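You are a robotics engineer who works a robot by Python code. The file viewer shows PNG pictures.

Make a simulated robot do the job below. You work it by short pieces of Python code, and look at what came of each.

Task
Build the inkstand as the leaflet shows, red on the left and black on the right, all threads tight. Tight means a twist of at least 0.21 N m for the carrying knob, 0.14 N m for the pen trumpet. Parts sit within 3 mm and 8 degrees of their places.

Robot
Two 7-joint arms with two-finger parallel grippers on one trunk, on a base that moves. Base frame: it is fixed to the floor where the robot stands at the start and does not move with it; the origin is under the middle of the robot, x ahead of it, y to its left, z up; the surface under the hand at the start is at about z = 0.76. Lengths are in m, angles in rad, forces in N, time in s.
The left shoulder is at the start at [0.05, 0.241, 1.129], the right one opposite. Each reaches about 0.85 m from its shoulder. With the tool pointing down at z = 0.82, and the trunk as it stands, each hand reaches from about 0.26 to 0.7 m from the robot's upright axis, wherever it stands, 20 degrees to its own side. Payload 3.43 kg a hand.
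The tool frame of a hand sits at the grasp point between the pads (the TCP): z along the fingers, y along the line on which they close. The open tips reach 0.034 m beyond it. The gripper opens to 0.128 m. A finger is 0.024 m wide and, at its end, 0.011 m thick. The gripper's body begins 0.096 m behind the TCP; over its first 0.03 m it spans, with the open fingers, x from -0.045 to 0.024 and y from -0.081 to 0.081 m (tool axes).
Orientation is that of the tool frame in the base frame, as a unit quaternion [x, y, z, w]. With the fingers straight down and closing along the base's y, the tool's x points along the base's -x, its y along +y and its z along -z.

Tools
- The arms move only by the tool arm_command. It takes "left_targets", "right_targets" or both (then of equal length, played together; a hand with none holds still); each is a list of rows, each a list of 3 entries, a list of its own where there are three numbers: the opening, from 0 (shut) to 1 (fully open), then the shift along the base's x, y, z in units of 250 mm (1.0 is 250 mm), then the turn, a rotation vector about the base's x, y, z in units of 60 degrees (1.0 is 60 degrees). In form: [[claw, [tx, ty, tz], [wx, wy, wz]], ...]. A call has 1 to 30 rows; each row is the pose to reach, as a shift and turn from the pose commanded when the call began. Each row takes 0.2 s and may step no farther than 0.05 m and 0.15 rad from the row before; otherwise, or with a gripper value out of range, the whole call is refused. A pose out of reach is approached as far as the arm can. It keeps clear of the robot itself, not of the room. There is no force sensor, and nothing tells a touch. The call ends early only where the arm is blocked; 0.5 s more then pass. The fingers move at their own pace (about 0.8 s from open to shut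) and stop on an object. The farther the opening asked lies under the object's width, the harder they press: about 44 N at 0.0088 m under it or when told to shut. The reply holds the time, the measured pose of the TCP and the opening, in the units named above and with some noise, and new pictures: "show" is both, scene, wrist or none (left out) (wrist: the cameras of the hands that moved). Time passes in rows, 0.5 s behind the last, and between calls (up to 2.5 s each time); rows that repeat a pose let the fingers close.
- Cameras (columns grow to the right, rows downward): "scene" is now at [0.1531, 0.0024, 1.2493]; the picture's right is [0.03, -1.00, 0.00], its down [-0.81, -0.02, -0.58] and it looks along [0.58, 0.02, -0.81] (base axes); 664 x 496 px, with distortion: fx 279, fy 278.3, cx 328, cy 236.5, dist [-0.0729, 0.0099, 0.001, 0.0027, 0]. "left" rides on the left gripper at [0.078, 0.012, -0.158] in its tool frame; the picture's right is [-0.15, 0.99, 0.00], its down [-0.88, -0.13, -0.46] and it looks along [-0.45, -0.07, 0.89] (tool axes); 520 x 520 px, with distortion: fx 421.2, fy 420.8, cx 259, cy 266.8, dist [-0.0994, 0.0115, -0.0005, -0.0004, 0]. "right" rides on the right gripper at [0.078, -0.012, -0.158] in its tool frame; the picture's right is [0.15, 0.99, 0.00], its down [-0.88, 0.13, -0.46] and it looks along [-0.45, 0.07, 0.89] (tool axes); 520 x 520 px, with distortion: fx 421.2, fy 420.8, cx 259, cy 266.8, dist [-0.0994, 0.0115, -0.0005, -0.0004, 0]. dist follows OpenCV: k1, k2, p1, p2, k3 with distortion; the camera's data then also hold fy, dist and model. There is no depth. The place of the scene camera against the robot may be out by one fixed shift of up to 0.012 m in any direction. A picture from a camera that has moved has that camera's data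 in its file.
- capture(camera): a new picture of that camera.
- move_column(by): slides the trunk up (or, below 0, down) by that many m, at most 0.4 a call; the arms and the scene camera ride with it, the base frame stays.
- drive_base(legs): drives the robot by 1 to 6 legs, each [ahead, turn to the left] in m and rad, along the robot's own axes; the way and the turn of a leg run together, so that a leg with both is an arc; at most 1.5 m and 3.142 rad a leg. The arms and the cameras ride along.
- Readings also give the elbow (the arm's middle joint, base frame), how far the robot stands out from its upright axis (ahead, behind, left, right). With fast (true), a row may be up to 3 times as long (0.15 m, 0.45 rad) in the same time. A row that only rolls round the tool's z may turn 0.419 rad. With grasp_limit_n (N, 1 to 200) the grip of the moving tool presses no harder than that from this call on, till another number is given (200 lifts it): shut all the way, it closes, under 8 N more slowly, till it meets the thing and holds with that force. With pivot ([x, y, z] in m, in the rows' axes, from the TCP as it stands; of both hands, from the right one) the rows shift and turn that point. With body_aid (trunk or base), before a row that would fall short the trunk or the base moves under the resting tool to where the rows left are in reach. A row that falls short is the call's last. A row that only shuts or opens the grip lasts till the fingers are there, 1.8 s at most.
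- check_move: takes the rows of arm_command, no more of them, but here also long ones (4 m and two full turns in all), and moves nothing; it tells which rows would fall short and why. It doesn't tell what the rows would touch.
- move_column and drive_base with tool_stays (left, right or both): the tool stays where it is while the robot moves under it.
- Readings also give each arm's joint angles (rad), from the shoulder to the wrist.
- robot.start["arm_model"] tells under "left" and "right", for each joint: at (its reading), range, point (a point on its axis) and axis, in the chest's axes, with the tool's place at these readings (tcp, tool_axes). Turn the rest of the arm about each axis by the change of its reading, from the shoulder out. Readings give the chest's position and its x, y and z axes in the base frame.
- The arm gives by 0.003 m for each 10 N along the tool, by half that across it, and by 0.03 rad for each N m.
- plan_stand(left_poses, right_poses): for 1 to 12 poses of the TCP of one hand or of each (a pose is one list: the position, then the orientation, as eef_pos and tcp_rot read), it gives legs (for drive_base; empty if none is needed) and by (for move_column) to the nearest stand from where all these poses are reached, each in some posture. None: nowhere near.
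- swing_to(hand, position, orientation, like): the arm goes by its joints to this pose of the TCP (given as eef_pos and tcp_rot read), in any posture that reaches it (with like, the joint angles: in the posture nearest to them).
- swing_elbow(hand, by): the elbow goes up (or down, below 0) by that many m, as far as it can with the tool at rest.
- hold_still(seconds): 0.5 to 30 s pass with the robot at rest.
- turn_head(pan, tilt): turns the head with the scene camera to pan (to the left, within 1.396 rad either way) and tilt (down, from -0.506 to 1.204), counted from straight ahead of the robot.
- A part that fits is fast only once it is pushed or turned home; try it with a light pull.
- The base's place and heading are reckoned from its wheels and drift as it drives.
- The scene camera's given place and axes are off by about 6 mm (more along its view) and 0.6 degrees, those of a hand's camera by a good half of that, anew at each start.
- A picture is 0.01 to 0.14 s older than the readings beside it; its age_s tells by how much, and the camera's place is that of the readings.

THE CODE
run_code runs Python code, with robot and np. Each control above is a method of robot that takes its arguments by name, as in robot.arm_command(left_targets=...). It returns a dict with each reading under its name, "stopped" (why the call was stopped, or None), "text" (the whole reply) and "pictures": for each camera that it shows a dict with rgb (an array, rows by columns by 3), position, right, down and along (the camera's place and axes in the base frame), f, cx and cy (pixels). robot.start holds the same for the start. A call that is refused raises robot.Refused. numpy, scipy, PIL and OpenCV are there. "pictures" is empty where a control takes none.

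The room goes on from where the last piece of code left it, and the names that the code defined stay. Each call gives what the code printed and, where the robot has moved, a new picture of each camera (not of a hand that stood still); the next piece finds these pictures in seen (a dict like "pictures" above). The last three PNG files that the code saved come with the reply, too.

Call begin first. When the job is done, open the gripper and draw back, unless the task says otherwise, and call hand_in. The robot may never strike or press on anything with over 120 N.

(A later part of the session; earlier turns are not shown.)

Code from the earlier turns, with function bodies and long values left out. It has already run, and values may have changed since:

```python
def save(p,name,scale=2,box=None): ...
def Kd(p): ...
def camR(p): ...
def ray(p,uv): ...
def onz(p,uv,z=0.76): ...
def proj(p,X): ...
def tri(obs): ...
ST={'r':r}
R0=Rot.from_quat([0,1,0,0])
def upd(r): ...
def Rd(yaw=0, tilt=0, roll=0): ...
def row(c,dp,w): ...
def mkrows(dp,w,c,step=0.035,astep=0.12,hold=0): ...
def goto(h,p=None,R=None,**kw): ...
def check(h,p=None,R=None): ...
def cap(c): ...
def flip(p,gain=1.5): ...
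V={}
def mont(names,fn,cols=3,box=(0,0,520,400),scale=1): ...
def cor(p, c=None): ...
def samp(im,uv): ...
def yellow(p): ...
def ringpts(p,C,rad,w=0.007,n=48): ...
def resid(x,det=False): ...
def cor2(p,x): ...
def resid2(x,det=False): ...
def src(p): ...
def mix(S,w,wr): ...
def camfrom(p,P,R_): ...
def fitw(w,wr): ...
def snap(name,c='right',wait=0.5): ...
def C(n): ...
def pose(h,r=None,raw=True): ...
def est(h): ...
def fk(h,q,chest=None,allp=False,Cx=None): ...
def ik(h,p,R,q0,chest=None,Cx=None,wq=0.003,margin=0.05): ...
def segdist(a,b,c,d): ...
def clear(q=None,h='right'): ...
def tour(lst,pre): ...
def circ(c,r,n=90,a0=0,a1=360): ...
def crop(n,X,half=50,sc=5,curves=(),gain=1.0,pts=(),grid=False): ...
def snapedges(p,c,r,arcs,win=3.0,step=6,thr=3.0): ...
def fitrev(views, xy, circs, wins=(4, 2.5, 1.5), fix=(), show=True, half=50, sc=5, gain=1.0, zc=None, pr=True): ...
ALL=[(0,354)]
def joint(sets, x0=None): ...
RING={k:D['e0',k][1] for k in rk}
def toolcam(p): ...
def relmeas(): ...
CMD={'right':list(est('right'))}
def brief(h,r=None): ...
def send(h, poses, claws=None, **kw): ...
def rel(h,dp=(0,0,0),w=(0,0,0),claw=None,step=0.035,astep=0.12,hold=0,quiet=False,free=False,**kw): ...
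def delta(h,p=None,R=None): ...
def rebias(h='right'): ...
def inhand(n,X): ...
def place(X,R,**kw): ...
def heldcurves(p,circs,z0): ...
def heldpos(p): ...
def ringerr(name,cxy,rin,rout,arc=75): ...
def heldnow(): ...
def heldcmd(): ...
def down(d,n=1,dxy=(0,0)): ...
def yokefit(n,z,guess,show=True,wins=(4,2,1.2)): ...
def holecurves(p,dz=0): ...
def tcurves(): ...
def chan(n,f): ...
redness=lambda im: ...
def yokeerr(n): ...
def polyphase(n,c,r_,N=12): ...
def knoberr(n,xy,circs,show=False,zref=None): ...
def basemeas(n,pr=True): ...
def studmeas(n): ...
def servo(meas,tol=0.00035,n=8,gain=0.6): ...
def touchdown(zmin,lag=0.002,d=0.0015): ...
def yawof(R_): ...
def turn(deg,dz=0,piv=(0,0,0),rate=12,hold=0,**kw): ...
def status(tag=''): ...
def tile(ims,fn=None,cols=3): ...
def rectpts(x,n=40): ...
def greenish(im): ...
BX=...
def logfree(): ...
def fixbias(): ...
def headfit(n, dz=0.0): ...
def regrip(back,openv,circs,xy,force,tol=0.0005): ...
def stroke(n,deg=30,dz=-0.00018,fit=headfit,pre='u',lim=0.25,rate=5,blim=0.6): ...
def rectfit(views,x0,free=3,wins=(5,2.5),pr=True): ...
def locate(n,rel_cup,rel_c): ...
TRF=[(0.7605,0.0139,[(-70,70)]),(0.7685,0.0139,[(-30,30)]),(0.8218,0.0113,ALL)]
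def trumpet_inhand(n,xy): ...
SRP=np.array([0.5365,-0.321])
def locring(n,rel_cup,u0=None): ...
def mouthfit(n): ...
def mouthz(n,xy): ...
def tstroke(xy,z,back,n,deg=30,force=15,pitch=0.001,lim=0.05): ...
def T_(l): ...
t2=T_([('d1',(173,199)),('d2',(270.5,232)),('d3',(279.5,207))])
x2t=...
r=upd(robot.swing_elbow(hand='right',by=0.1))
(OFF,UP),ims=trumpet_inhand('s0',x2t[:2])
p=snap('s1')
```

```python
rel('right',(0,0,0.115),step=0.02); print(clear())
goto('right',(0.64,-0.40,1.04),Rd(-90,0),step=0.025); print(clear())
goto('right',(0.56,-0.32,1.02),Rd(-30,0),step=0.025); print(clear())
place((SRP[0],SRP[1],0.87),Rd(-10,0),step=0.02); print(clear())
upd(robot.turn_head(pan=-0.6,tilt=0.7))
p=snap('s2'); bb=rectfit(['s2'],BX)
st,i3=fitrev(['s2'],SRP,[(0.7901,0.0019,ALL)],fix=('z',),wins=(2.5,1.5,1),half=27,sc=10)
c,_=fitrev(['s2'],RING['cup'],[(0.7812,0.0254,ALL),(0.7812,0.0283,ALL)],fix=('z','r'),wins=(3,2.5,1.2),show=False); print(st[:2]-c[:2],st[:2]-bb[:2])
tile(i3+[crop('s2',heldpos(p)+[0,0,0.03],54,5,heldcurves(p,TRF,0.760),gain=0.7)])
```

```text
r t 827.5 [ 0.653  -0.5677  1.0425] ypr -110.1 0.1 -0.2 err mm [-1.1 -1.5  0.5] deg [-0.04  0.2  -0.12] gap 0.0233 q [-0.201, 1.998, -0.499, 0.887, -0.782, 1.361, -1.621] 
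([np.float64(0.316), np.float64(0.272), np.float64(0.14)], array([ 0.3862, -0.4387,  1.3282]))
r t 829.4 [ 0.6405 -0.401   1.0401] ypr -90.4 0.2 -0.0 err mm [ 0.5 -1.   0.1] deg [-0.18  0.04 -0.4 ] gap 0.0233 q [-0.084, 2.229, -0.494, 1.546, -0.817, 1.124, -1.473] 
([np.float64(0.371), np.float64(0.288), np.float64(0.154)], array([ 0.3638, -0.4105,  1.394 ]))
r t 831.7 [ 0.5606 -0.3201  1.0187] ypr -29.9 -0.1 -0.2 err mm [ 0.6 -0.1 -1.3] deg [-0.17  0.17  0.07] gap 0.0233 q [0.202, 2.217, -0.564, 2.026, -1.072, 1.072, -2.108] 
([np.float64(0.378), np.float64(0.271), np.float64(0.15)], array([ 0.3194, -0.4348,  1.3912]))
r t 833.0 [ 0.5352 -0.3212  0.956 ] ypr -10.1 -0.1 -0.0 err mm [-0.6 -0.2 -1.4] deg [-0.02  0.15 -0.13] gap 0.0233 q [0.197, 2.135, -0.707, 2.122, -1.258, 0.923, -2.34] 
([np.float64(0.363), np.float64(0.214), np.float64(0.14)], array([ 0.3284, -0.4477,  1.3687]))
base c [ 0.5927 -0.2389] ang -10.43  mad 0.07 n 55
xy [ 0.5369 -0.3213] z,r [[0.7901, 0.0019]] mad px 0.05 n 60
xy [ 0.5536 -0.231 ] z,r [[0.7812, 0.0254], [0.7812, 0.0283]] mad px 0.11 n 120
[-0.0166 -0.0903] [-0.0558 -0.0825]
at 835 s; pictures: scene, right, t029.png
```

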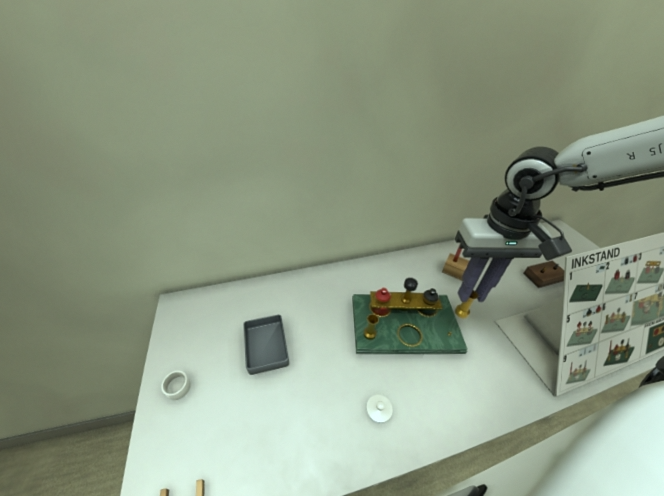

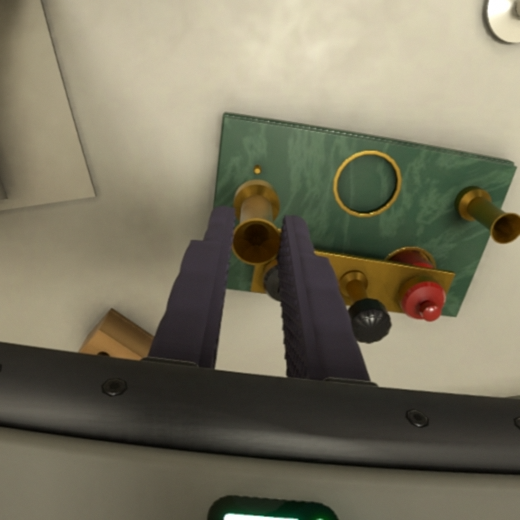

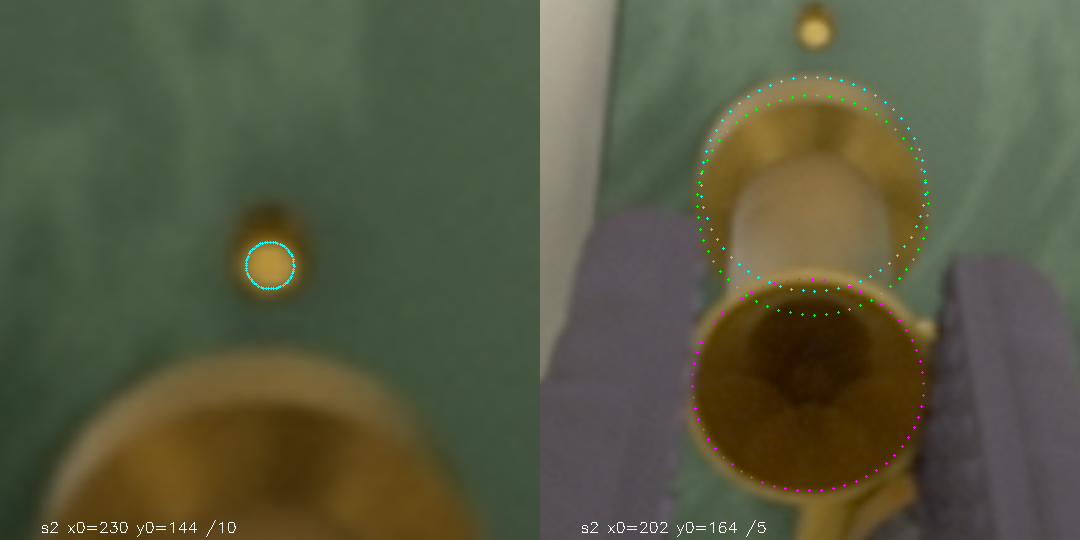

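```python
h=heldpos(V['s2'])
xf,_=fitrev(['s2'],h[:2],[(h[2]+0.0005,0.0139,[(-80,80)]),(h[2]+0.0085,0.0139,[(80,115),(245,280)])],fix=('z','r'),show=False,wins=(2.5,1.5))
print(OFF); OFF=inhand('s2',(xf[0],xf[1],h[2]))[0]; print(OFF)
place((SRP[0]+0.0005,SRP[1],0.7945),Rd(-10,0),step=0.012); print(clear())
ok=servo(lambda n:locring(n,[-0.0167,-0.0904]),tol=0.0004,n=14)
if ok: touchdown(0.780,lag=0.0014,d=0.0013)
p=snap('s3'); print(locring('s3',[-0.0167,-0.0904]))
tile([crop('s3',heldpos(p)+[0,0,0.03],70,5,heldcurves(p,TRF,0.760),gain=0.7)])
```

```text
xy [ 0.5361 -0.3214] z,r [[0.8695, 0.0139], [0.8775, 0.0139]] mad px 0.15 n 39
[-0.0007  0.0002  0.0874]
[-0.0007 -0.0001  0.0874]
r t 836.6 [ 0.5363 -0.3211  0.8808] ypr -10.3 -0.2 -0.1 err mm [-0.1 -0.3 -1.1] deg [-0.01  0.23 -0.28] gap 0.0233 q [0.045, 1.957, -0.71, 2.066, -1.485, 0.827, -2.215] 
([np.float64(0.317), np.float64(0.163), np.float64(0.14)], array([ 0.3617, -0.4577,  1.3192]))
     ring [ 0.5538 -0.2306] outline [ 0.593  -0.2383] -10.13
  held [ 0.5368 -0.3214  0.7939] target [ 0.5371 -0.321 ] err mm [0.28 0.36]
     ring [ 0.5537 -0.2306] outline [ 0.5928 -0.2383] -10.16
  held [ 0.5369 -0.3214  0.7939] target [ 0.537 -0.321] err mm [0.12 0.41]
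     ring [ 0.5537 -0.2306] outline [ 0.5929 -0.2383] -10.16
  held [ 0.5369 -0.3214  0.7939] target [ 0.537 -0.321] err mm [0.15 0.4 ]
     ring [ 0.5535 -0.2314] outline [ 0.5928 -0.2391] -10.37
  held [ 0.5367 -0.3221  0.7943] target [ 0.5368 -0.3218] err mm [0.11 0.29]
  held [ 0.5368 -0.3221  0.7925] cmd [ 0.5373 -0.3203  0.7932] lag mm [-0.5 -1.8 -0.7] gap 0.0233
  held [ 0.5366 -0.3212  0.7918] cmd [ 0.5373 -0.3203  0.7919] lag mm [-0.8 -0.9 -0.1] gap 0.0233
  held [ 0.5369 -0.3221  0.7896] cmd [ 0.5373 -0.3203  0.7906] lag mm [-0.4 -1.8 -1. ] gap 0.0233
  held [ 0.5371 -0.3214  0.7884] cmd [ 0.5373 -0.3203  0.7893] lag mm [-0.2 -1.1 -0.9] gap 0.0233
  held [ 0.5373 -0.3213  0.7875] cmd [ 0.5373 -0.3203  0.788 ] lag mm [-0.1 -1.  -0.5] gap 0.0233
  held [ 0.5371 -0.3211  0.7868] cmd [ 0.5373 -0.3203  0.7867] lag mm [-0.3 -0.8  0.1] gap 0.0233
  held [ 0.537  -0.3211  0.7859] cmd [ 0.5373 -0.3203  0.7854] lag mm [-0.3 -0.8  0.5] gap 0.0233
  held [ 0.5372 -0.3213  0.7859] cmd [ 0.5373 -0.3203  0.7841] lag mm [-0.2 -1.   1.8] gap 0.0228
     ring [ 0.5537 -0.23  ] outline [ 0.5928 -0.2376] -10.11
(array([ 0.5367, -0.3209,  0.7859]), array([ 0.537 , -0.3204]))
at 844 s; pictures: scene, right, t030.png
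```

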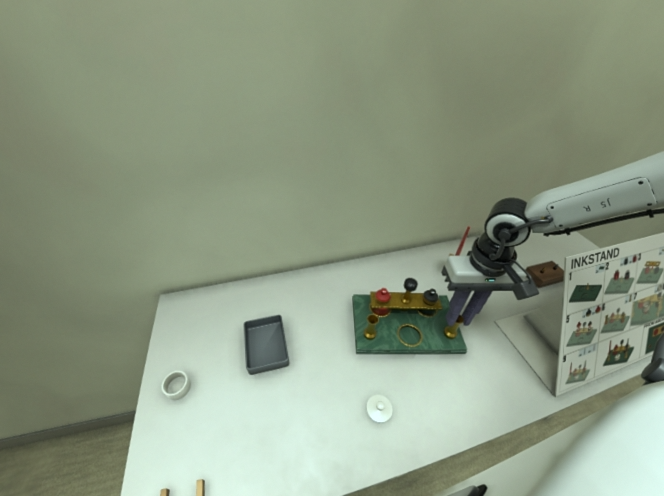

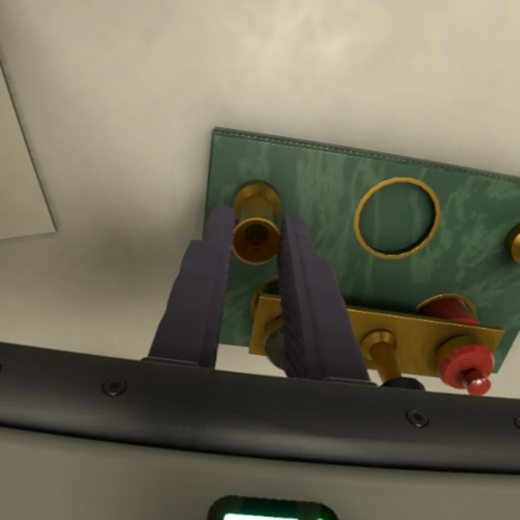

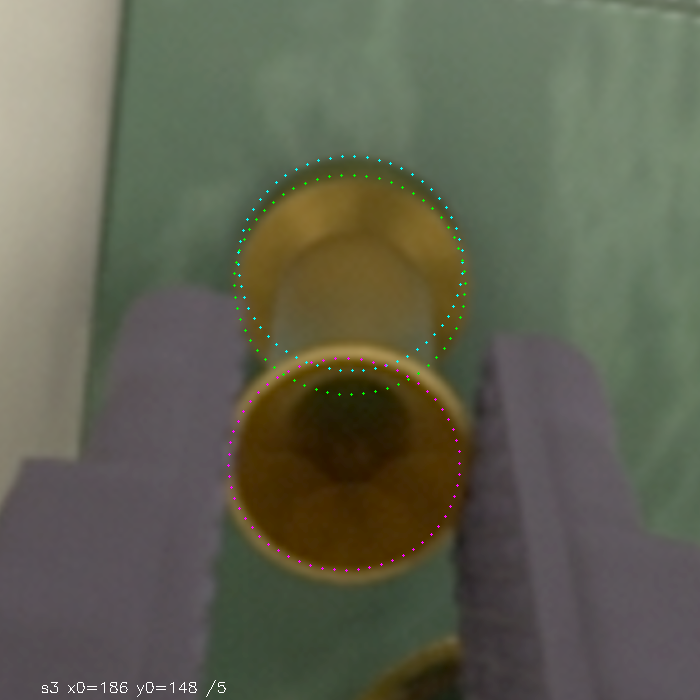

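```python
def mouthfit(n,dz=-0.0256):
    p=V[n]; c=cor(camfrom(p,np.array([0,0,1.0]),R0))
    x_,_=fitrev([c],(0.0003,0.0002),[(1.0+dz,0.0112,[(-60,60)]),(1.0+dz,0.0124,[(125,235)])],fix=('z','r'),wins=(3,1.5),show=False,pr=False)
    return (x_[:2]*1000,0.0)
for i in range(9):
    r=turn(-25,dz=-0.00005,piv=(-0.0008,0.0002,0),rate=7); status(); snap('z%d'%i); print('     ',np.round(mouthfit('z%d'%i)[0],1),clear()[0])
    assert not r['bad']
down(-0.0015,3)
```

```text
yaw -35.0 tcp [ 0.537  -0.3204  0.8719] lag mm [ 0.3 -0.8  0.4] deg [-0.29 -0.1  -0.49] gap 0.0223 q7 -1.749
      [0.5 0.3] [np.float64(0.311), np.float64(0.159), np.float64(0.142)]
 yaw -60.0 tcp [ 0.5374 -0.3202  0.8716] lag mm [ 0.5 -0.8  0.2] deg [-0.31  0.01 -0.24] gap 0.0223 q7 -1.316
      [0.5 0.2] [np.float64(0.311), np.float64(0.16), np.float64(0.143)]
 yaw -85.0 tcp [ 0.5375 -0.3204  0.8714] lag mm [ 0.3 -1.2  0.1] deg [-0.14  0.06 -0.13] gap 0.0223 q7 -0.887
      [ 0.3 -0.1] [np.float64(0.312), np.float64(0.159), np.float64(0.142)]
 yaw -110.0 tcp [ 0.5365 -0.3202  0.8713] lag mm [-1.1 -1.  -0. ] deg [-0.24  0.22 -0.35] gap 0.0223 q7 -0.452
      [-0.3  0.5] [np.float64(0.314), np.float64(0.159), np.float64(0.142)]
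 yaw -135.0 tcp [ 0.5366 -0.3199  0.871 ] lag mm [-1.3 -0.6 -0.3] deg [-0.37  0.27 -0.4 ] gap 0.0223 q7 -0.014
      [-0.3  0.3] [np.float64(0.313), np.float64(0.16), np.float64(0.142)]
 yaw -160.0 tcp [ 0.537  -0.3202  0.8712] lag mm [-1.2 -0.7  0. ] deg [-0.11  0.31 -0.15] gap 0.0223 q7 0.408
      [-0.1  0.4] [np.float64(0.315), np.float64(0.159), np.float64(0.142)]
 yaw 175.0 tcp [ 0.5372 -0.3209  0.8708] lag mm [-1.1 -1.1 -0.4] deg [-0.03 -0.01 -0.25] gap 0.0223 q7 0.848
      [ 0.1 -0.3] [np.float64(0.317), np.float64(0.159), np.float64(0.141)]
 yaw 150.0 tcp [ 0.5369 -0.3211  0.8708] lag mm [-1.4 -0.9 -0.3] deg [-0.18  0.09 -0.36] gap 0.0223 q7 1.286
      [-0.2  0.2] [np.float64(0.318), np.float64(0.16), np.float64(0.141)]
 yaw 125.0 tcp [ 0.5365 -0.3217  0.8707] lag mm [-1.6 -1.1 -0.3] deg [-0.21  0.11 -0.29] gap 0.0223 q7 1.716
      [0.1 0.6] [np.float64(0.322), np.float64(0.16), np.float64(0.141)]
  held [ 0.5363 -0.3215  0.7832] cmd [ 0.5378 -0.3199  0.7852] lag mm [-1.5 -1.7 -1.9] gap 0.0223
  held [ 0.5363 -0.3217  0.7833] cmd [ 0.5378 -0.3199  0.7867] lag mm [-1.5 -1.8 -3.4] gap 0.0223
  held [ 0.5367 -0.3207  0.7851] cmd [ 0.5378 -0.3199  0.7882] lag mm [-1.1 -0.8 -3.1] gap 0.0223
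at 860 s; pictures: scene, right
```

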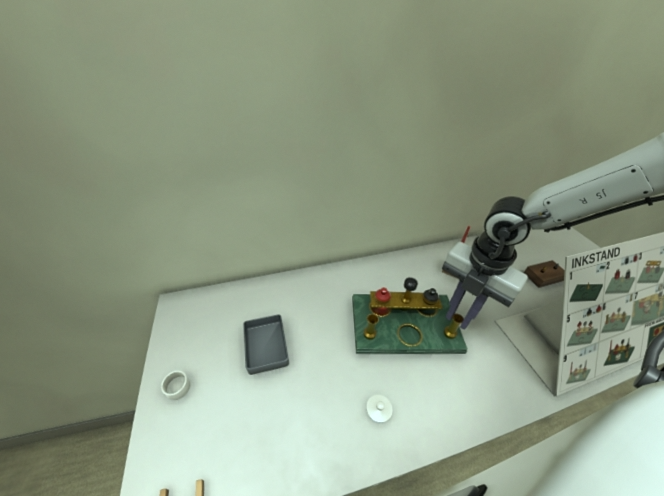

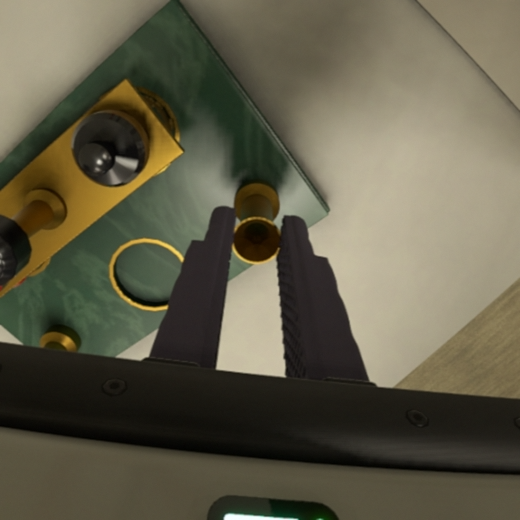

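```python
snap('z9'); print(mouthfit('z8'),mouthfit('z9'))
for n in ['s3','z4','z8','z9']:
    c,_=fitrev([n],RING['cup'],[(0.7812,0.0254,ALL),(0.7812,0.0283,ALL)],fix=('z','r'),wins=(3,2.5,1.2),show=False,pr=False)
    print(n,V[n]['P'],end=' '); mouthz(n,c[:2]+[-0.0167,-0.0904])
down(0.003,1)
tile([crop(n,(257,230),60,5,gain=0.7,grid=True) for n in ('z8','z9')])
```

```text
(array([0.1252, 0.5826]), 0.0) (array([-0.936 ,  0.6478]), 0.0)
s3 [ 0.5363 -0.3205  0.8733] xy [ 0.537  -0.3204] z,r [[0.8474, 0.0112], [0.8452, 0.0124]] mad px 0.13 n 40
z4 [ 0.5366 -0.32    0.871 ] xy [ 0.5363 -0.3208] z,r [[0.8466, 0.0112], [0.8441, 0.0124]] mad px 0.13 n 40
z8 [ 0.5366 -0.3218  0.8711] xy [ 0.5361 -0.3213] z,r [[0.846, 0.0112], [0.8439, 0.0124]] mad px 0.23 n 40
z9 [ 0.5372 -0.3211  0.8724] xy [ 0.5367 -0.3207] z,r [[0.8459, 0.0112], [0.8436, 0.0124]] mad px 0.21 n 38
  held [ 0.5359 -0.3207  0.7847] cmd [ 0.5378 -0.3199  0.7852] lag mm [-1.9 -0.8 -0.4] gap 0.0222
at 861 s; pictures: scene, t031.png
```

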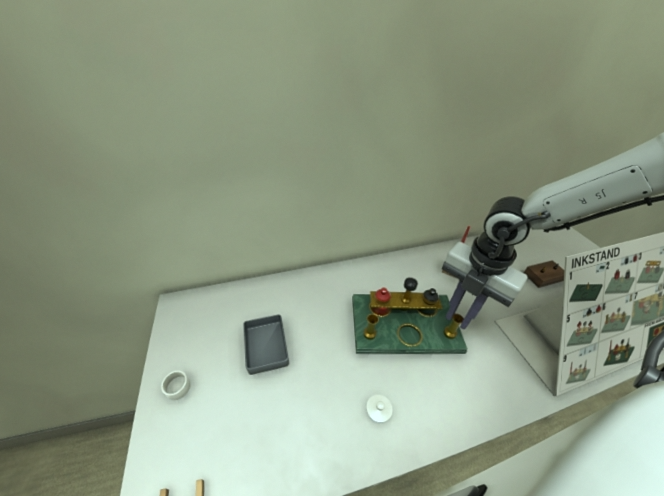

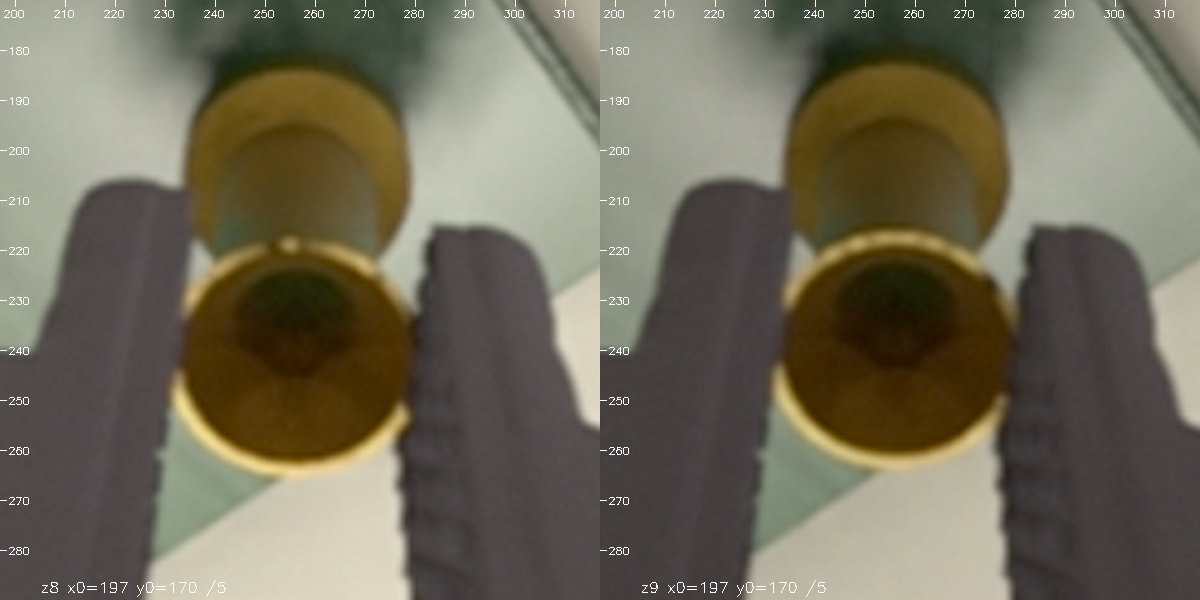

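```python
rel('right',claw=0.35,hold=3,quiet=True)
turn(255,rate=20); status()
goto('right',(0.5372,-0.3203,0.85),step=0.01); print(clear())
goto('right',(0.5372,-0.3203,0.8215),step=0.008); print(clear())
def mouthfit(n,dz=0.026):
    p=V[n]; c=cor(camfrom(p,np.array([0,0,1.0]),R0))
    x_,_=fitrev([c],(-0.0003,0.0003),[(1.0+dz,0.0112,[(-60,60)]),(1.0+dz,0.0124,[(125,235)])],fix=('z','r'),wins=(3,1.5),show=False,pr=False)
    return (x_[:2]*1000,0.0)
snap('tmp'); print(mouthfit('tmp'),locring('tmp',[-0.0167,-0.0904])[1],V['tmp']['P'])
```

```text
yaw 20.0 tcp [ 0.5378 -0.3203  0.8719] lag mm [-0.3  0.2 -0.7] deg [ 0.02 -0.14 -0.1 ] gap 0.045 q7 -2.726
r t 866.7 [ 0.5364 -0.3204  0.8501] ypr 19.7 0.2 -0.0 err mm [-0.8 -0.1  0.1] deg [ 0.04 -0.15 -0.33] gap 0.045 q [0.005, 1.869, -0.71, 2.032, -1.59, 0.813, -2.688] 
([np.float64(0.291), np.float64(0.144), np.float64(0.141)], array([ 0.3682, -0.4626,  1.2915]))
r t 868.0 [ 0.5372 -0.3207  0.8207] ypr 19.6 0.2 -0.1 err mm [ 0.  -0.4 -0.8] deg [-0.01 -0.17 -0.39] gap 0.045 q [-0.033, 1.772, -0.696, 1.981, -1.679, 0.822, -2.662] 
([np.float64(0.263), np.float64(0.126), np.float64(0.141)], array([ 0.3728, -0.4672,  1.2616]))
no edges
     ring [ 0.5526 -0.2302] outline [ 0.5927 -0.2375] -10.42
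(array([-0.5648,  0.1109]), 0.0) [ 0.5359 -0.3206] [ 0.5365 -0.3208  0.8205]
at 868 s; pictures: scene, right
```

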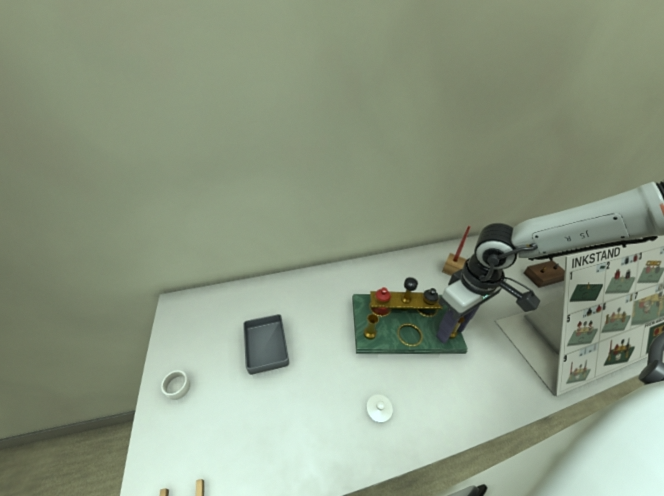

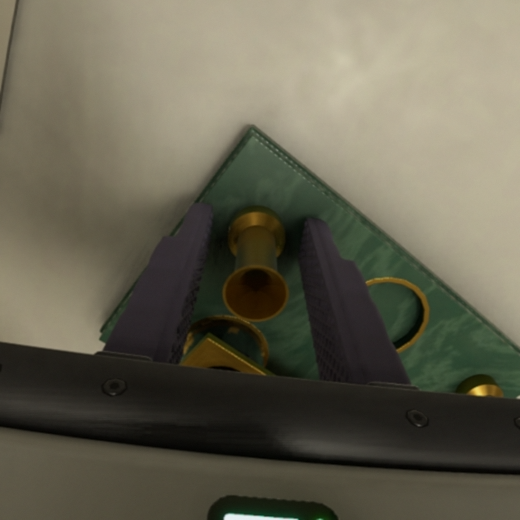

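```python
SXY=(0.5370,-0.3204)
for k,z in enumerate((0.8215,0.8208,0.8201)):
    o,h=tstroke(SXY,z,0 if k==0 else 255,10,deg=25.5,lim=0.05)
    print(clear()); mouthz('open',(0.5364,-0.321))
    if h or o[:,5].max()>0.12 or clear()[0][1]<0.11: break
```

```text
open: tcp [ 0.5366 -0.3206  0.8206] lag [-0.4 -0.2 -0.9] mouth [-0.8  0.2]
[[  -5.5   820.78   -0.01   -1.25   -0.65   -0.34   26.2    -2.22]
 [ -31.    820.71   -0.31   -1.04   -0.65   -0.28   26.2    -1.77]
 [ -56.5   820.27   -0.86   -1.28   -1.02   -0.23   26.2    -1.33]
 [ -82.    820.38    0.27   -1.27   -0.83   -0.31   26.2    -0.89]
 [-107.5   819.87   -0.38   -0.92   -1.28   -0.3    26.2    -0.44]
 [-133.    820.05   -0.43   -0.82   -1.02   -0.22   26.2    -0.01]
 [-158.5   820.09   -0.02   -0.76   -0.92   -0.17   26.2     0.44]
 [ 176.    820.2    -0.25   -0.25   -0.73   -0.22   26.2     0.9 ]
 [ 150.5   819.99   -0.46   -0.22   -0.87   -0.05   26.2     1.34]
 [ 125.    820.12   -0.41   -0.41   -0.67   -0.05   26.2     1.78]]
end mouth [-0.9  0.3]
base c [ 0.5926 -0.2375] ang -10.61  mad 0.05 n 17
([np.float64(0.261), np.float64(0.123), np.float64(0.14)], array([ 0.368 , -0.4711,  1.256 ]))
xy [ 0.5364 -0.321 ] z,r [[0.846, 0.0112], [0.8447, 0.0124]] mad px 0.26 n 40
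open: tcp [ 0.5363 -0.3202  0.82  ] lag [-0.7  0.2 -0.8] mouth [-0.4 -0.3]
[[  -5.5   819.59   -0.87   -0.71   -1.14   -0.26   26.4    -2.22]
 [ -31.    819.85   -0.2    -1.06   -0.81   -0.23   26.4    -1.78]
 [ -56.5   819.53   -0.49   -1.08   -1.05   -0.1    26.4    -1.33]
 [ -82.    819.52   -0.59   -0.73   -1.     -0.13   26.4    -0.89]
 [-107.5   819.61   -0.11   -1.01   -0.83   -0.16   26.4    -0.44]
 [-133.    819.64    0.14   -1.12   -0.74   -0.12   26.4     0.  ]
 [-158.5   819.31   -0.17   -0.91   -1.     -0.07   26.4     0.44]
 [ 176.    819.16   -0.11   -1.32   -1.08   -0.23   26.4     0.89]
 [ 150.5   819.51    0.18   -0.94   -0.65   -0.23   26.4     1.33]
 [ 125.    819.32    0.04   -0.68   -0.77   -0.24   26.4     1.78]]
end mouth [-0.3  0.5]
base c [ 0.5925 -0.2375] ang -10.49  mad 0.02 n 16
([np.float64(0.259), np.float64(0.122), np.float64(0.14)], array([ 0.368 , -0.4712,  1.254 ]))
xy [ 0.5364 -0.321 ] z,r [[0.8462, 0.0112], [0.8447, 0.0124]] mad px 0.27 n 40
open: tcp [ 0.536  -0.3204  0.8193] lag [-1.   0.  -0.8] mouth [-0.9 -0.1]
[[  -5.5   818.98   -0.43   -1.19   -1.05   -0.28   26.1    -2.22]
 [ -31.    818.95   -0.32   -0.59   -1.01   -0.17   26.1    -1.77]
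 [ -56.5   818.81   -0.23   -1.06   -1.08   -0.47   26.1    -1.33]
 [ -82.    818.64   -0.4    -0.83   -1.18   -0.34   26.1    -0.89]
 [-107.5   818.87    0.08   -0.77   -0.88   -0.31   26.1    -0.44]
 [-133.    818.47   -0.4    -0.78   -1.2    -0.26   26.1     0.  ]
 [-158.5   818.45   -0.05   -1.17   -1.16   -0.51   26.1     0.45]
 [ 176.    817.93   -0.36   -0.79   -1.6    -0.41   26.1     0.89]
 [ 150.5   818.13   -0.31   -1.21   -1.33   -0.37   26.1     1.34]
 [ 125.    817.91   -0.84   -0.67   -1.48   -0.53   26.1     1.79]]
end mouth [-0.7  0.7]
base c [ 0.5926 -0.2375] ang -10.63  mad 0.03 n 16
([np.float64(0.258), np.float64(0.122), np.float64(0.14)], array([ 0.368 , -0.4713,  1.2533]))
xy [ 0.5364 -0.321 ] z,r [[0.8443, 0.0112], [0.8431, 0.0124]] mad px 0.24 n 40
at 921 s; pictures: scene, right
```

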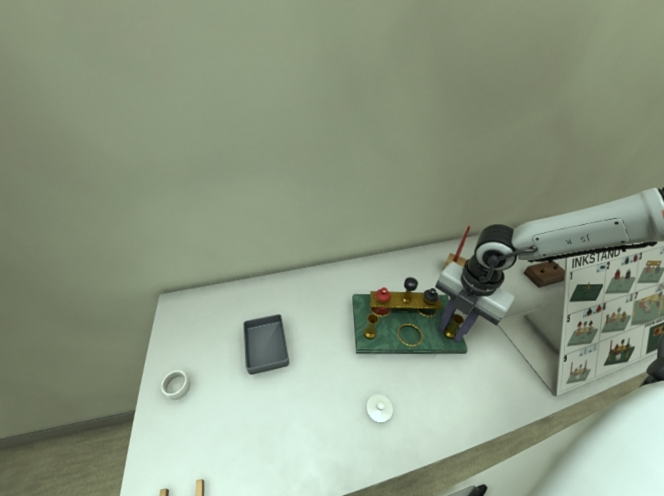

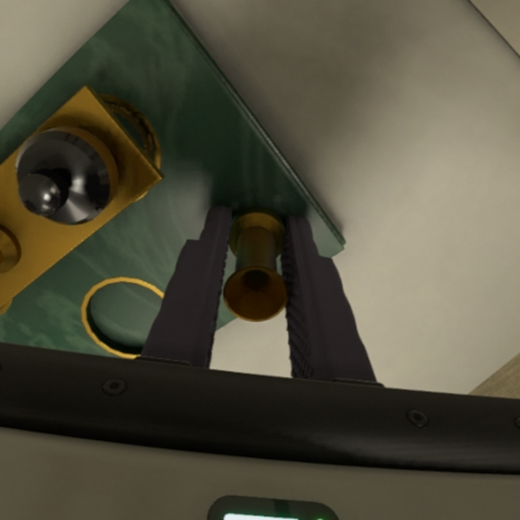

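```python
print(status())
print(SXY, CMD['right'])
```

```text
yaw 125.0 tcp [ 0.5363 -0.3212  0.8179] lag mm [-0.7 -0.8 -1.5] deg [-0.03 -0.14 -0.48] gap 0.0261 q7 1.789
(array([ 0.5363, -0.3212,  0.8179]), array([-0.0338, -0.1363, -0.4822]))
(0.537, -0.3204) [array([ 0.537 , -0.3204,  0.8194]), Rotation.from_matrix(array([[ 0.5736, -0.8192,  0.    ],
                            [-0.8192, -0.5736,  0.    ],
                            [-0.    , -0.    , -1.    ]]))]
at 921 s; pictures: none, as the robot has not moved
```

```python
o,h=tstroke(SXY,0.8192,255,10,deg=25.5,lim=0.05); print(clear())
```

```text
open: tcp [ 0.5355 -0.3208  0.8185] lag [-1.5 -0.4 -0.7] mouth [-0.5 -0.4]
[[  -5.5   818.49   -1.36   -0.54   -0.64   -0.04   26.3    -2.22]
 [ -31.    818.16   -1.32    0.18   -0.9    -0.23   26.3    -1.77]
 [ -56.5   818.09   -0.92   -0.15   -0.9    -0.12   26.3    -1.33]
 [ -82.    818.22   -0.48    0.54   -0.69   -0.16   26.3    -0.88]
 [-107.5   818.37    0.19    0.07   -0.48   -0.29   26.3    -0.44]
 [-133.    817.75   -0.23    0.02   -1.02   -0.23   26.3     0.  ]
 [-158.5   817.98    0.47   -0.38   -0.73   -0.14   26.3     0.45]
 [ 176.    817.79    0.12   -1.1    -0.84   -0.3    26.3     0.9 ]
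 [ 150.5   817.91    0.24   -1.62   -0.66   -0.4    26.3     1.34]
 [ 125.    817.47   -0.52   -1.55   -1.02   -0.26   26.3     1.79]]
end mouth [0.1 0.3]
base c [ 0.5926 -0.2375] ang -10.54  mad 0.04 n 16
([np.float64(0.258), np.float64(0.122), np.float64(0.14)], array([ 0.3677, -0.4715,  1.253 ]))
at 939 s; pictures: scene
```

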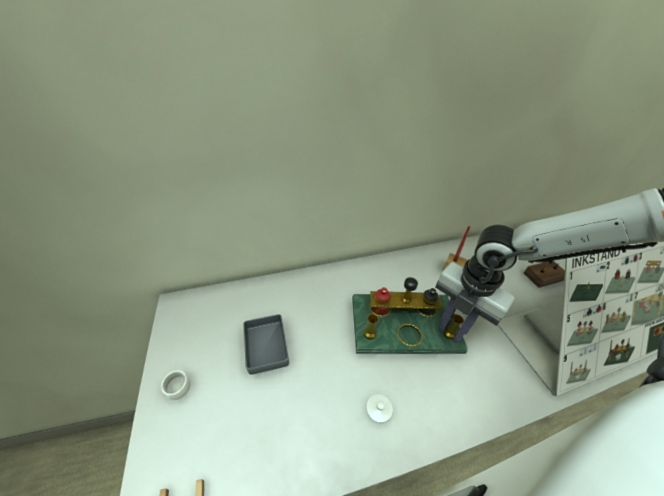

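```python
o,h=tstroke(SXY,0.8190,255,21,deg=12,lim=0.3); print(clear())
```

```text
open: tcp [ 0.5363 -0.3202  0.8174] lag [-0.7  0.2 -1.6] mouth [-0.8 -0.2]
[[   8.    817.39   -0.65   -0.73   -1.58   -0.36   26.5    -2.44]
 [  -4.    816.95   -1.12   -0.21   -1.98   -0.12   26.5    -2.24]
 [ -16.    817.19   -0.65   -0.4    -1.71   -0.21   26.5    -2.03]
 [ -28.    816.96   -0.8    -0.14   -1.91   -0.25   26.5    -1.82]
 [ -40.    817.05   -0.88   -0.04   -1.78   -0.25   26.5    -1.61]
 [ -52.    817.25   -0.56   -0.21   -1.55   -0.2    26.5    -1.41]
 [ -64.    817.09   -0.54    0.06   -1.68   -0.03   26.5    -1.21]
 [ -76.    817.45    0.14   -0.28   -1.28   -0.07   26.5    -1.  ]
 [ -88.    817.48    0.37    0.07   -1.22   -0.43   26.5    -0.79]
 [-100.    817.21   -0.19    0.11   -1.46   -0.33   26.5    -0.58]
 [-112.    817.37    0.02   -0.59   -1.26   -0.27   26.5    -0.36]
 [-124.    817.39    0.21   -0.41   -1.21   -0.3    26.5    -0.16]
 [-136.    817.28    0.15   -0.32   -1.29   -0.27   26.5     0.06]
 [-148.    817.25    0.23   -0.9    -1.28   -0.43   26.5     0.26]
 [-160.    817.42    0.44   -0.62   -1.08   -0.06   26.5     0.47]
 [-172.    817.37    0.34   -0.58   -1.1    -0.07   26.5     0.68]
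 [ 176.    817.38    0.27   -0.7    -1.05    0.14   26.5     0.88]
 [ 164.    817.64   -0.22   -0.35   -0.76    0.05   27.1     1.09]
 [ 152.    817.8    -0.59   -0.58   -0.56   -0.02   27.2     1.3 ]
 [ 140.    818.25   -1.65   -0.94   -0.09   -0.2    27.2     1.52]
 [ 128.    817.99   -2.03    0.3    -0.31    0.15   26.5     1.73]]
end mouth [-2.1  0.6]
base c [ 0.5922 -0.2374] ang -10.55  mad 0.02 n 16
([np.float64(0.26), np.float64(0.123), np.float64(0.14)], array([ 0.3666, -0.4713,  1.254 ]))
at 964 s; pictures: scene, right
```

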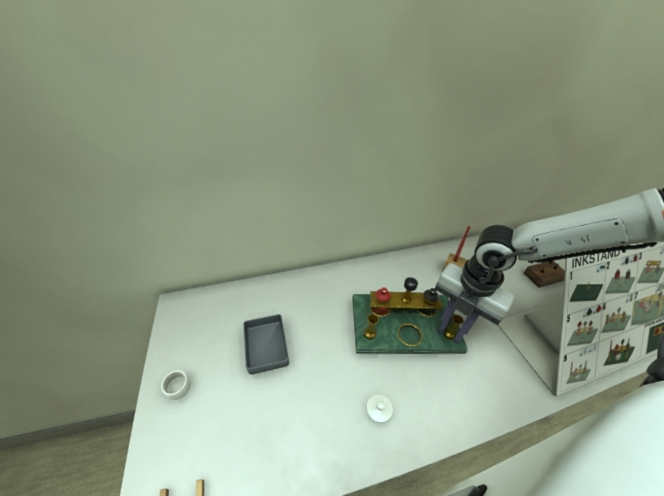

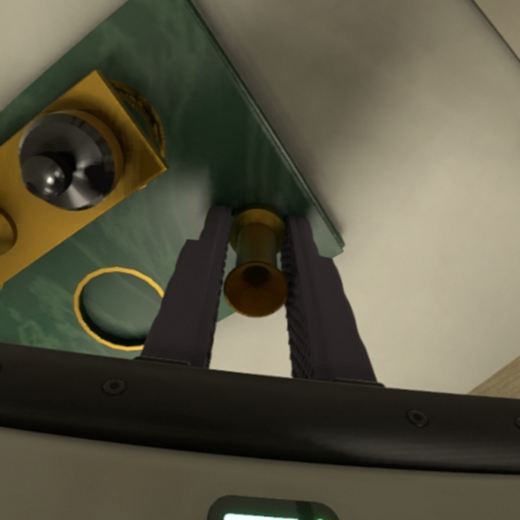

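```python
turn(0.6)
o,h=tstroke(SXY,0.8196,115,18,deg=6,pitch=0.0,lim=0.55); print(clear())
```

```text
open: tcp [ 0.5348 -0.3211  0.8192] lag [-2.2 -0.7 -0.4] mouth [-1.6  0.6]
[[-122.4   819.7    -1.5    -0.8     0.1     0.07   26.5    -0.2 ]
 [-128.4   819.47   -2.07   -0.82   -0.13    0.31   26.9    -0.09]
 [-134.4   819.57   -0.33   -0.48   -0.03    0.24   27.7     0.02]
 [-140.4   819.45   -1.84   -1.38   -0.15    0.08   27.7     0.13]
 [-146.4   819.2    -1.96   -1.29   -0.4    -0.08   27.2     0.24]
 [-152.4   819.35   -1.62   -1.84   -0.25   -0.34   26.8     0.33]
 [-158.4   819.08   -1.9    -1.26   -0.52    0.24   26.4     0.43]
 [-164.4   819.17   -2.41   -1.19   -0.43    0.34   26.7     0.53]
 [-170.4   819.9    -1.86   -1.39    0.3     0.3    27.5     0.64]
 [-176.4   820.3    -0.5    -0.99    0.7     0.07   27.5     0.75]
 [ 177.6   819.92   -1.64   -1.07    0.32   -0.06   27.4     0.86]
 [ 171.6   819.78   -1.03   -0.76    0.18    0.15   26.9     0.96]
 [ 165.6   819.65   -0.98   -0.74    0.05   -0.11   26.5     1.07]
 [ 159.6   819.61   -1.13   -0.83    0.01    0.23   26.6     1.17]
 [ 153.6   819.64   -1.27   -0.76    0.04    0.03   27.6     1.28]
 [ 147.6   819.97   -1.44   -0.42    0.37   -0.05   27.4     1.38]
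 [ 141.6   819.97   -1.13    0.05    0.37    0.12   27.4     1.48]
 [ 135.6   819.72   -1.03   -0.39    0.12    0.24   27.      1.59]]
end mouth [-1.3  1.3]
base c [ 0.5925 -0.2375] ang -10.43  mad 0.03 n 13
([np.float64(0.261), np.float64(0.123), np.float64(0.139)], array([ 0.3665, -0.471 ,  1.2561]))
at 985 s; pictures: scene, right
```

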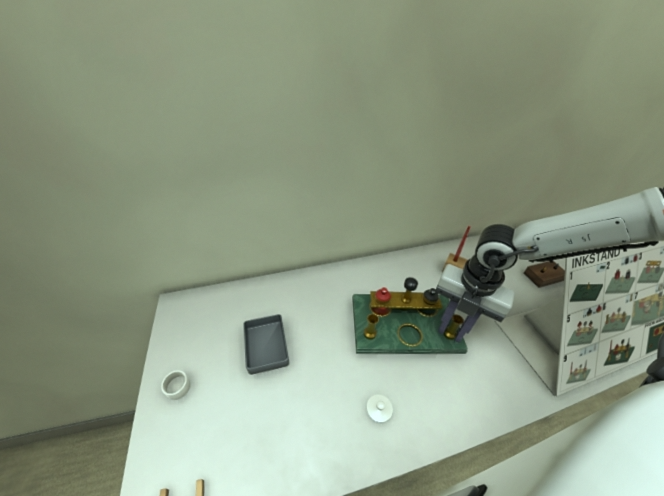

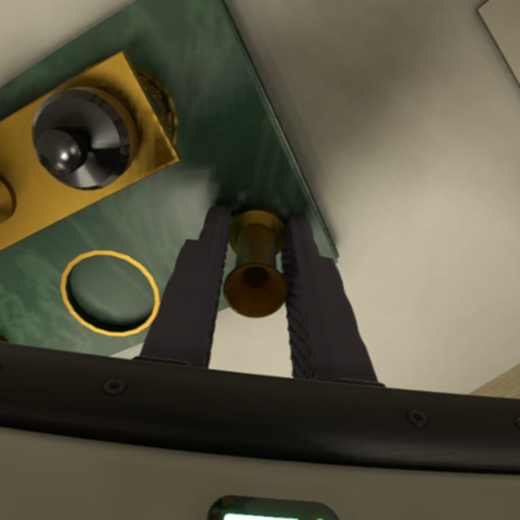

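```python
turn(0.6)
rel('right',claw=0.42,hold=4,quiet=True)
goto('right',(SXY[0],SXY[1],0.8200),quiet=True)
snap('rt_open'); print('mouth z',mouthz('rt_open',(0.5365,-0.321)))
rel('right',(0,0,0.15),step=0.025); print(clear())
snap('rt_up'); rectfit(['rt_up'],BX)
```

```text
xy [ 0.5365 -0.321 ] z,r [[0.8454, 0.0112], [0.8437, 0.0124]] mad px 1.11 n 33
mouth z [ 0.5365 -0.321   0.8454  0.0112  0.8437  0.0124]
r t 989.5 [ 0.5353 -0.3198  0.9705] ypr 136.2 -0.1 -0.3 err mm [-1.7  0.6  0.5] deg [ 0.15 -0.23  0.05] gap 0.0543 q [0.305, 2.117, -0.726, 2.128, -1.267, 1.007, 1.391] 
([np.float64(0.363), np.float64(0.226), np.float64(0.141)], array([ 0.3142, -0.4564,  1.3608]))
base c [ 0.5945 -0.238 ] ang -10.65  mad 0.35 n 64
at 990 s; pictures: scene, right
```

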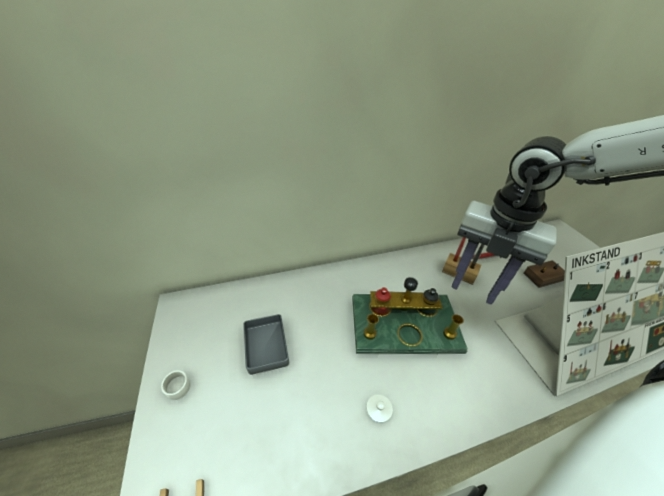

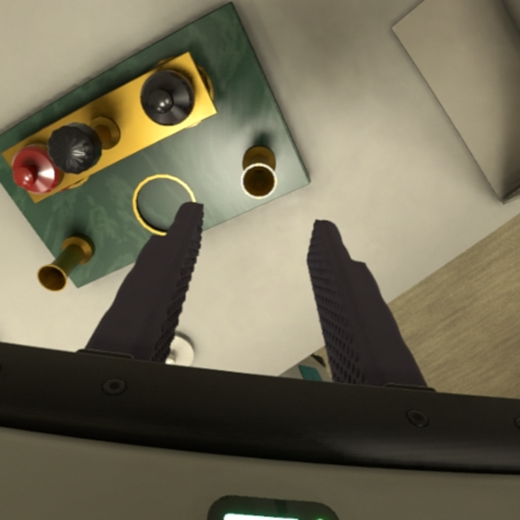

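```python
sc=seen['scene']
print('cup',onz(sc,(175,382),0.79),'lid',onz(sc,(379.5,408),0.765),'ring',onz(sc,(410.5,335),0.781))
tile([crop(sc,(175,385),40,6),crop(sc,(380,408),40,6)])
for yaw,t in [(90,0),(45,0),(0,0),(45,10),(90,10)]:
    print(yaw,t); check('right',(0.52,0.29,0.82),Rd(yaw,t))
```

```text
cup [0.5081 0.2815 0.79  ] lid [ 0.4098 -0.1137  0.765 ] ring [ 0.5413 -0.225   0.781 ]
90 0
every row is in reach
45 0
right hand would fall short: row 5, 6, 7, 8 (row 5: joint 6, 7 at its end (1 is at the shoulder); short by 0.037 m and 0.105 rad; another posture of the arm reaches the last pose; with body_aid the robot looks for a place from which the rows are in reach)
0 0
right hand would fall short: row 4, 5, 6, 7, 8 (row 4: joint 6, 7 at its end (1 is at the shoulder); short by 0.058 m and 0.227 rad; another posture of the arm reaches the last pose; with body_aid the robot looks for a place from which the rows are in reach)
45 10
right hand would fall short: row 7, 8 (row 7: joint 5, 6, 7 at its end (1 is at the shoulder); short by 0.079 m and 0.209 rad; another posture of the arm reaches the last pose; with body_aid the robot looks for a place from which the rows are in reach)
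90 10
every row is in reach
at 990 s; pictures: scene, t032.png
```

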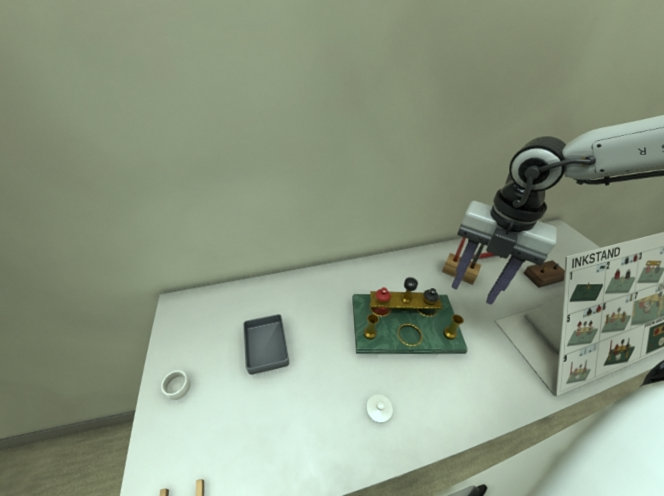

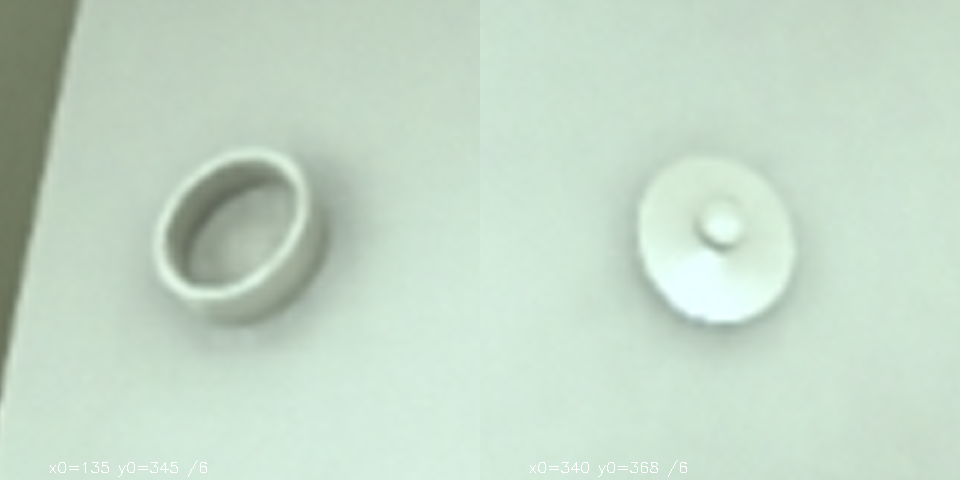

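```python
goto('right',(0.52,-0.1,0.98),Rd(110),claw=0.65); print(clear())
for p_,R_ in [((0.52,0.24,0.92),Rd(90)),((0.55,0.25,0.88),Rd(140)),((0.51,0.255,0.86),Rd(80))]:
    check('right',p_,R_)
```

```text
r t 991.8 [ 0.5174 -0.102   0.979 ] ypr 110.0 -0.2 -0.2 err mm [-2.6 -2.  -1. ] deg [-0.09 -0.22  0.  ] gap 0.0831 q [-0.59, 2.318, 0.38, 2.229, -1.241, 0.958, 2.578] 
([np.float64(0.361), np.float64(0.356), np.float64(0.355)], array([ 0.4435, -0.3409,  1.3825]))
right hand would fall short: row 4, 5, 6, 7, 8 (row 4: joint 1, 2, 7 at its end (1 is at the shoulder); short by 0.026 m and 0.035 rad; another posture of the arm reaches the last pose; with body_aid the robot looks for a place from which the rows are in reach)
right hand would fall short: row 4, 5, 6, 7, 8 (row 4: joint 1, 2 at its end (1 is at the shoulder); short by 0.038 m and 0.052 rad; another posture of the arm reaches the last pose; with body_aid the robot looks for a place from which the rows are in reach)
right hand would fall short: row 3, 4, 5, 6, 7, 8 (row 3: joint 2, 7 at its end (1 is at the shoulder); short by 0.019 m and 0.035 rad; another posture of the arm reaches the last pose; with body_aid the robot looks for a place from which the rows are in reach)
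at 992 s; pictures: scene, right
```

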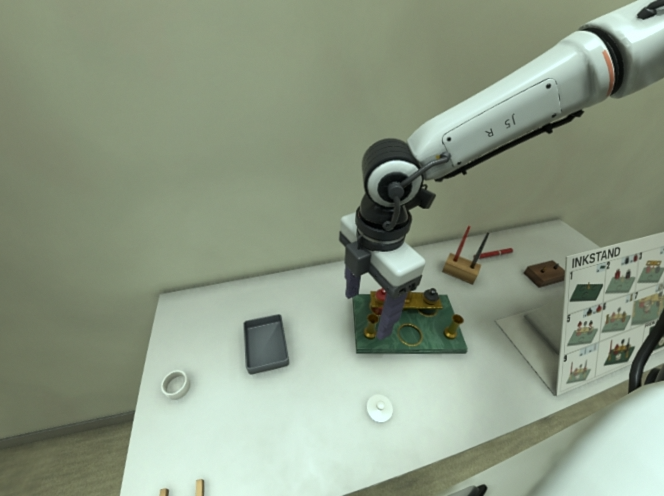

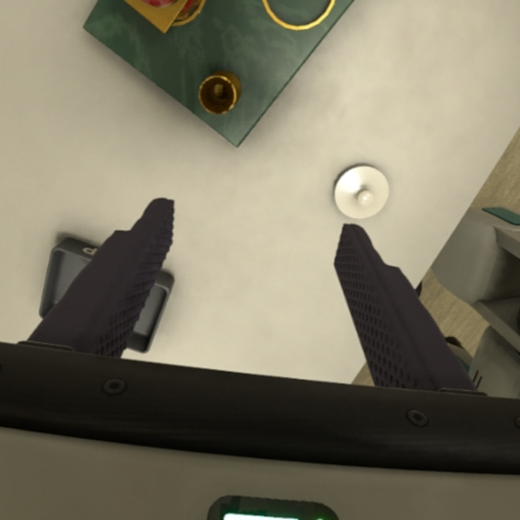

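```python
snap('ld0')
turn(125,rate=15); snap('ld1'); turn(125,rate=15); status(); snap('ld2')
print(ST['r']['right_joint angles'], clear())
print([ (j['range']) for j in robot.start['arm_model']['right']['joints']] if 'joints' in robot.start['arm_model']['right'] else robot.start['arm_model']['right'])
for p_,R_ in [((0.52,0.29,0.92),Rd(0)),((0.52,0.29,0.81),Rd(0)),((0.52,0.29,0.81),Rd(45)),((0.52,0.29,0.81),Rd(-45))]:
    check('right',p_,R_)
```

```text
yaw 0.0 tcp [ 0.5206 -0.1002  0.9799] lag mm [ 0.6 -0.2 -0.1] deg [ 0.08 -0.17 -0.1 ] gap 0.0831 q7 -1.712
[-0.827, 2.096, 0.705, 2.222, -1.401, 1.213, -1.707] ([np.float64(0.3), np.float64(0.299), np.float64(0.356)], array([ 0.46  , -0.3775,  1.3177]))
{'at': [1.84987, 0.52709, -1.15419, 1.86646, -1.14075, 2.00992, -1.65283], 'range': [[-1.15192, 2.96706], [-0.40143, 2.56563], [-2.56563, 2.56563], [0.03491, 2.51327], [-2.86234, 2.86234], [-2.00713, 2.00713], [-3.00197, 3.00197]], 'point': [[0.05, -0.1768, 0.0], [0.05, -0.2412, 0.0], [0.1273, -0.2879, 0.0221], [0.3142, -0.3813, 0.0841], [0.3391, -0.2996, 0.1324], [0.3543, -0.1155, 0.2189], [0.3543, -0.1156, 0.1639]], 'axis': [[0.0, -1.0, 0.0], [0.2755, 0.0, -0.9613], [0.8308, -0.503, 0.2381], [-0.4476, -0.3498, 0.823], [0.0742, 0.9026, 0.424], [-0.9966, 0.0822, -0.0005], [0.0004, -0.0014, -1.0]], 'slides': [False, False, False, False, False, False, False], 'tcp': [0.3543, -0.1158, -0.0171], 'tool_axes': [[-1.0, 0.0002, -0.0004], [0.0002, 1.0, -0.0014], [0.0004, -0.0014, -1.0]]}
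right hand would fall short: row 4, 5, 6, 7, 8 (row 4: joint 1, 2 at its end (1 is at the shoulder); short by 0.049 m and 0.0 rad; another posture of the arm reaches the last pose; with body_aid the robot looks for a place from which the rows are in reach)
right hand would fall short: row 3, 4, 5, 6, 7, 8 (row 3: joint 1, 2 at its end (1 is at the shoulder); short by 0.018 m and 0.0 rad; another posture of the arm reaches the last pose; with body_aid the robot looks for a place from which the rows are in reach)
right hand would fall short: row 3, 4, 5, 6, 7, 8 (row 3: joint 1, 2 at its end (1 is at the shoulder); short by 0.018 m and 0.035 rad; another posture of the arm reaches the last pose; with body_aid the robot looks for a place from which the rows are in reach)
right hand would fall short: row 3, 4, 5, 6, 7, 8 (row 3: joint 1, 2 at its end (1 is at the shoulder); short by 0.018 m and 0.035 rad; another posture of the arm reaches the last pose; with body_aid the robot looks for a place from which the rows are in reach)
at 998 s; pictures: scene, right
```

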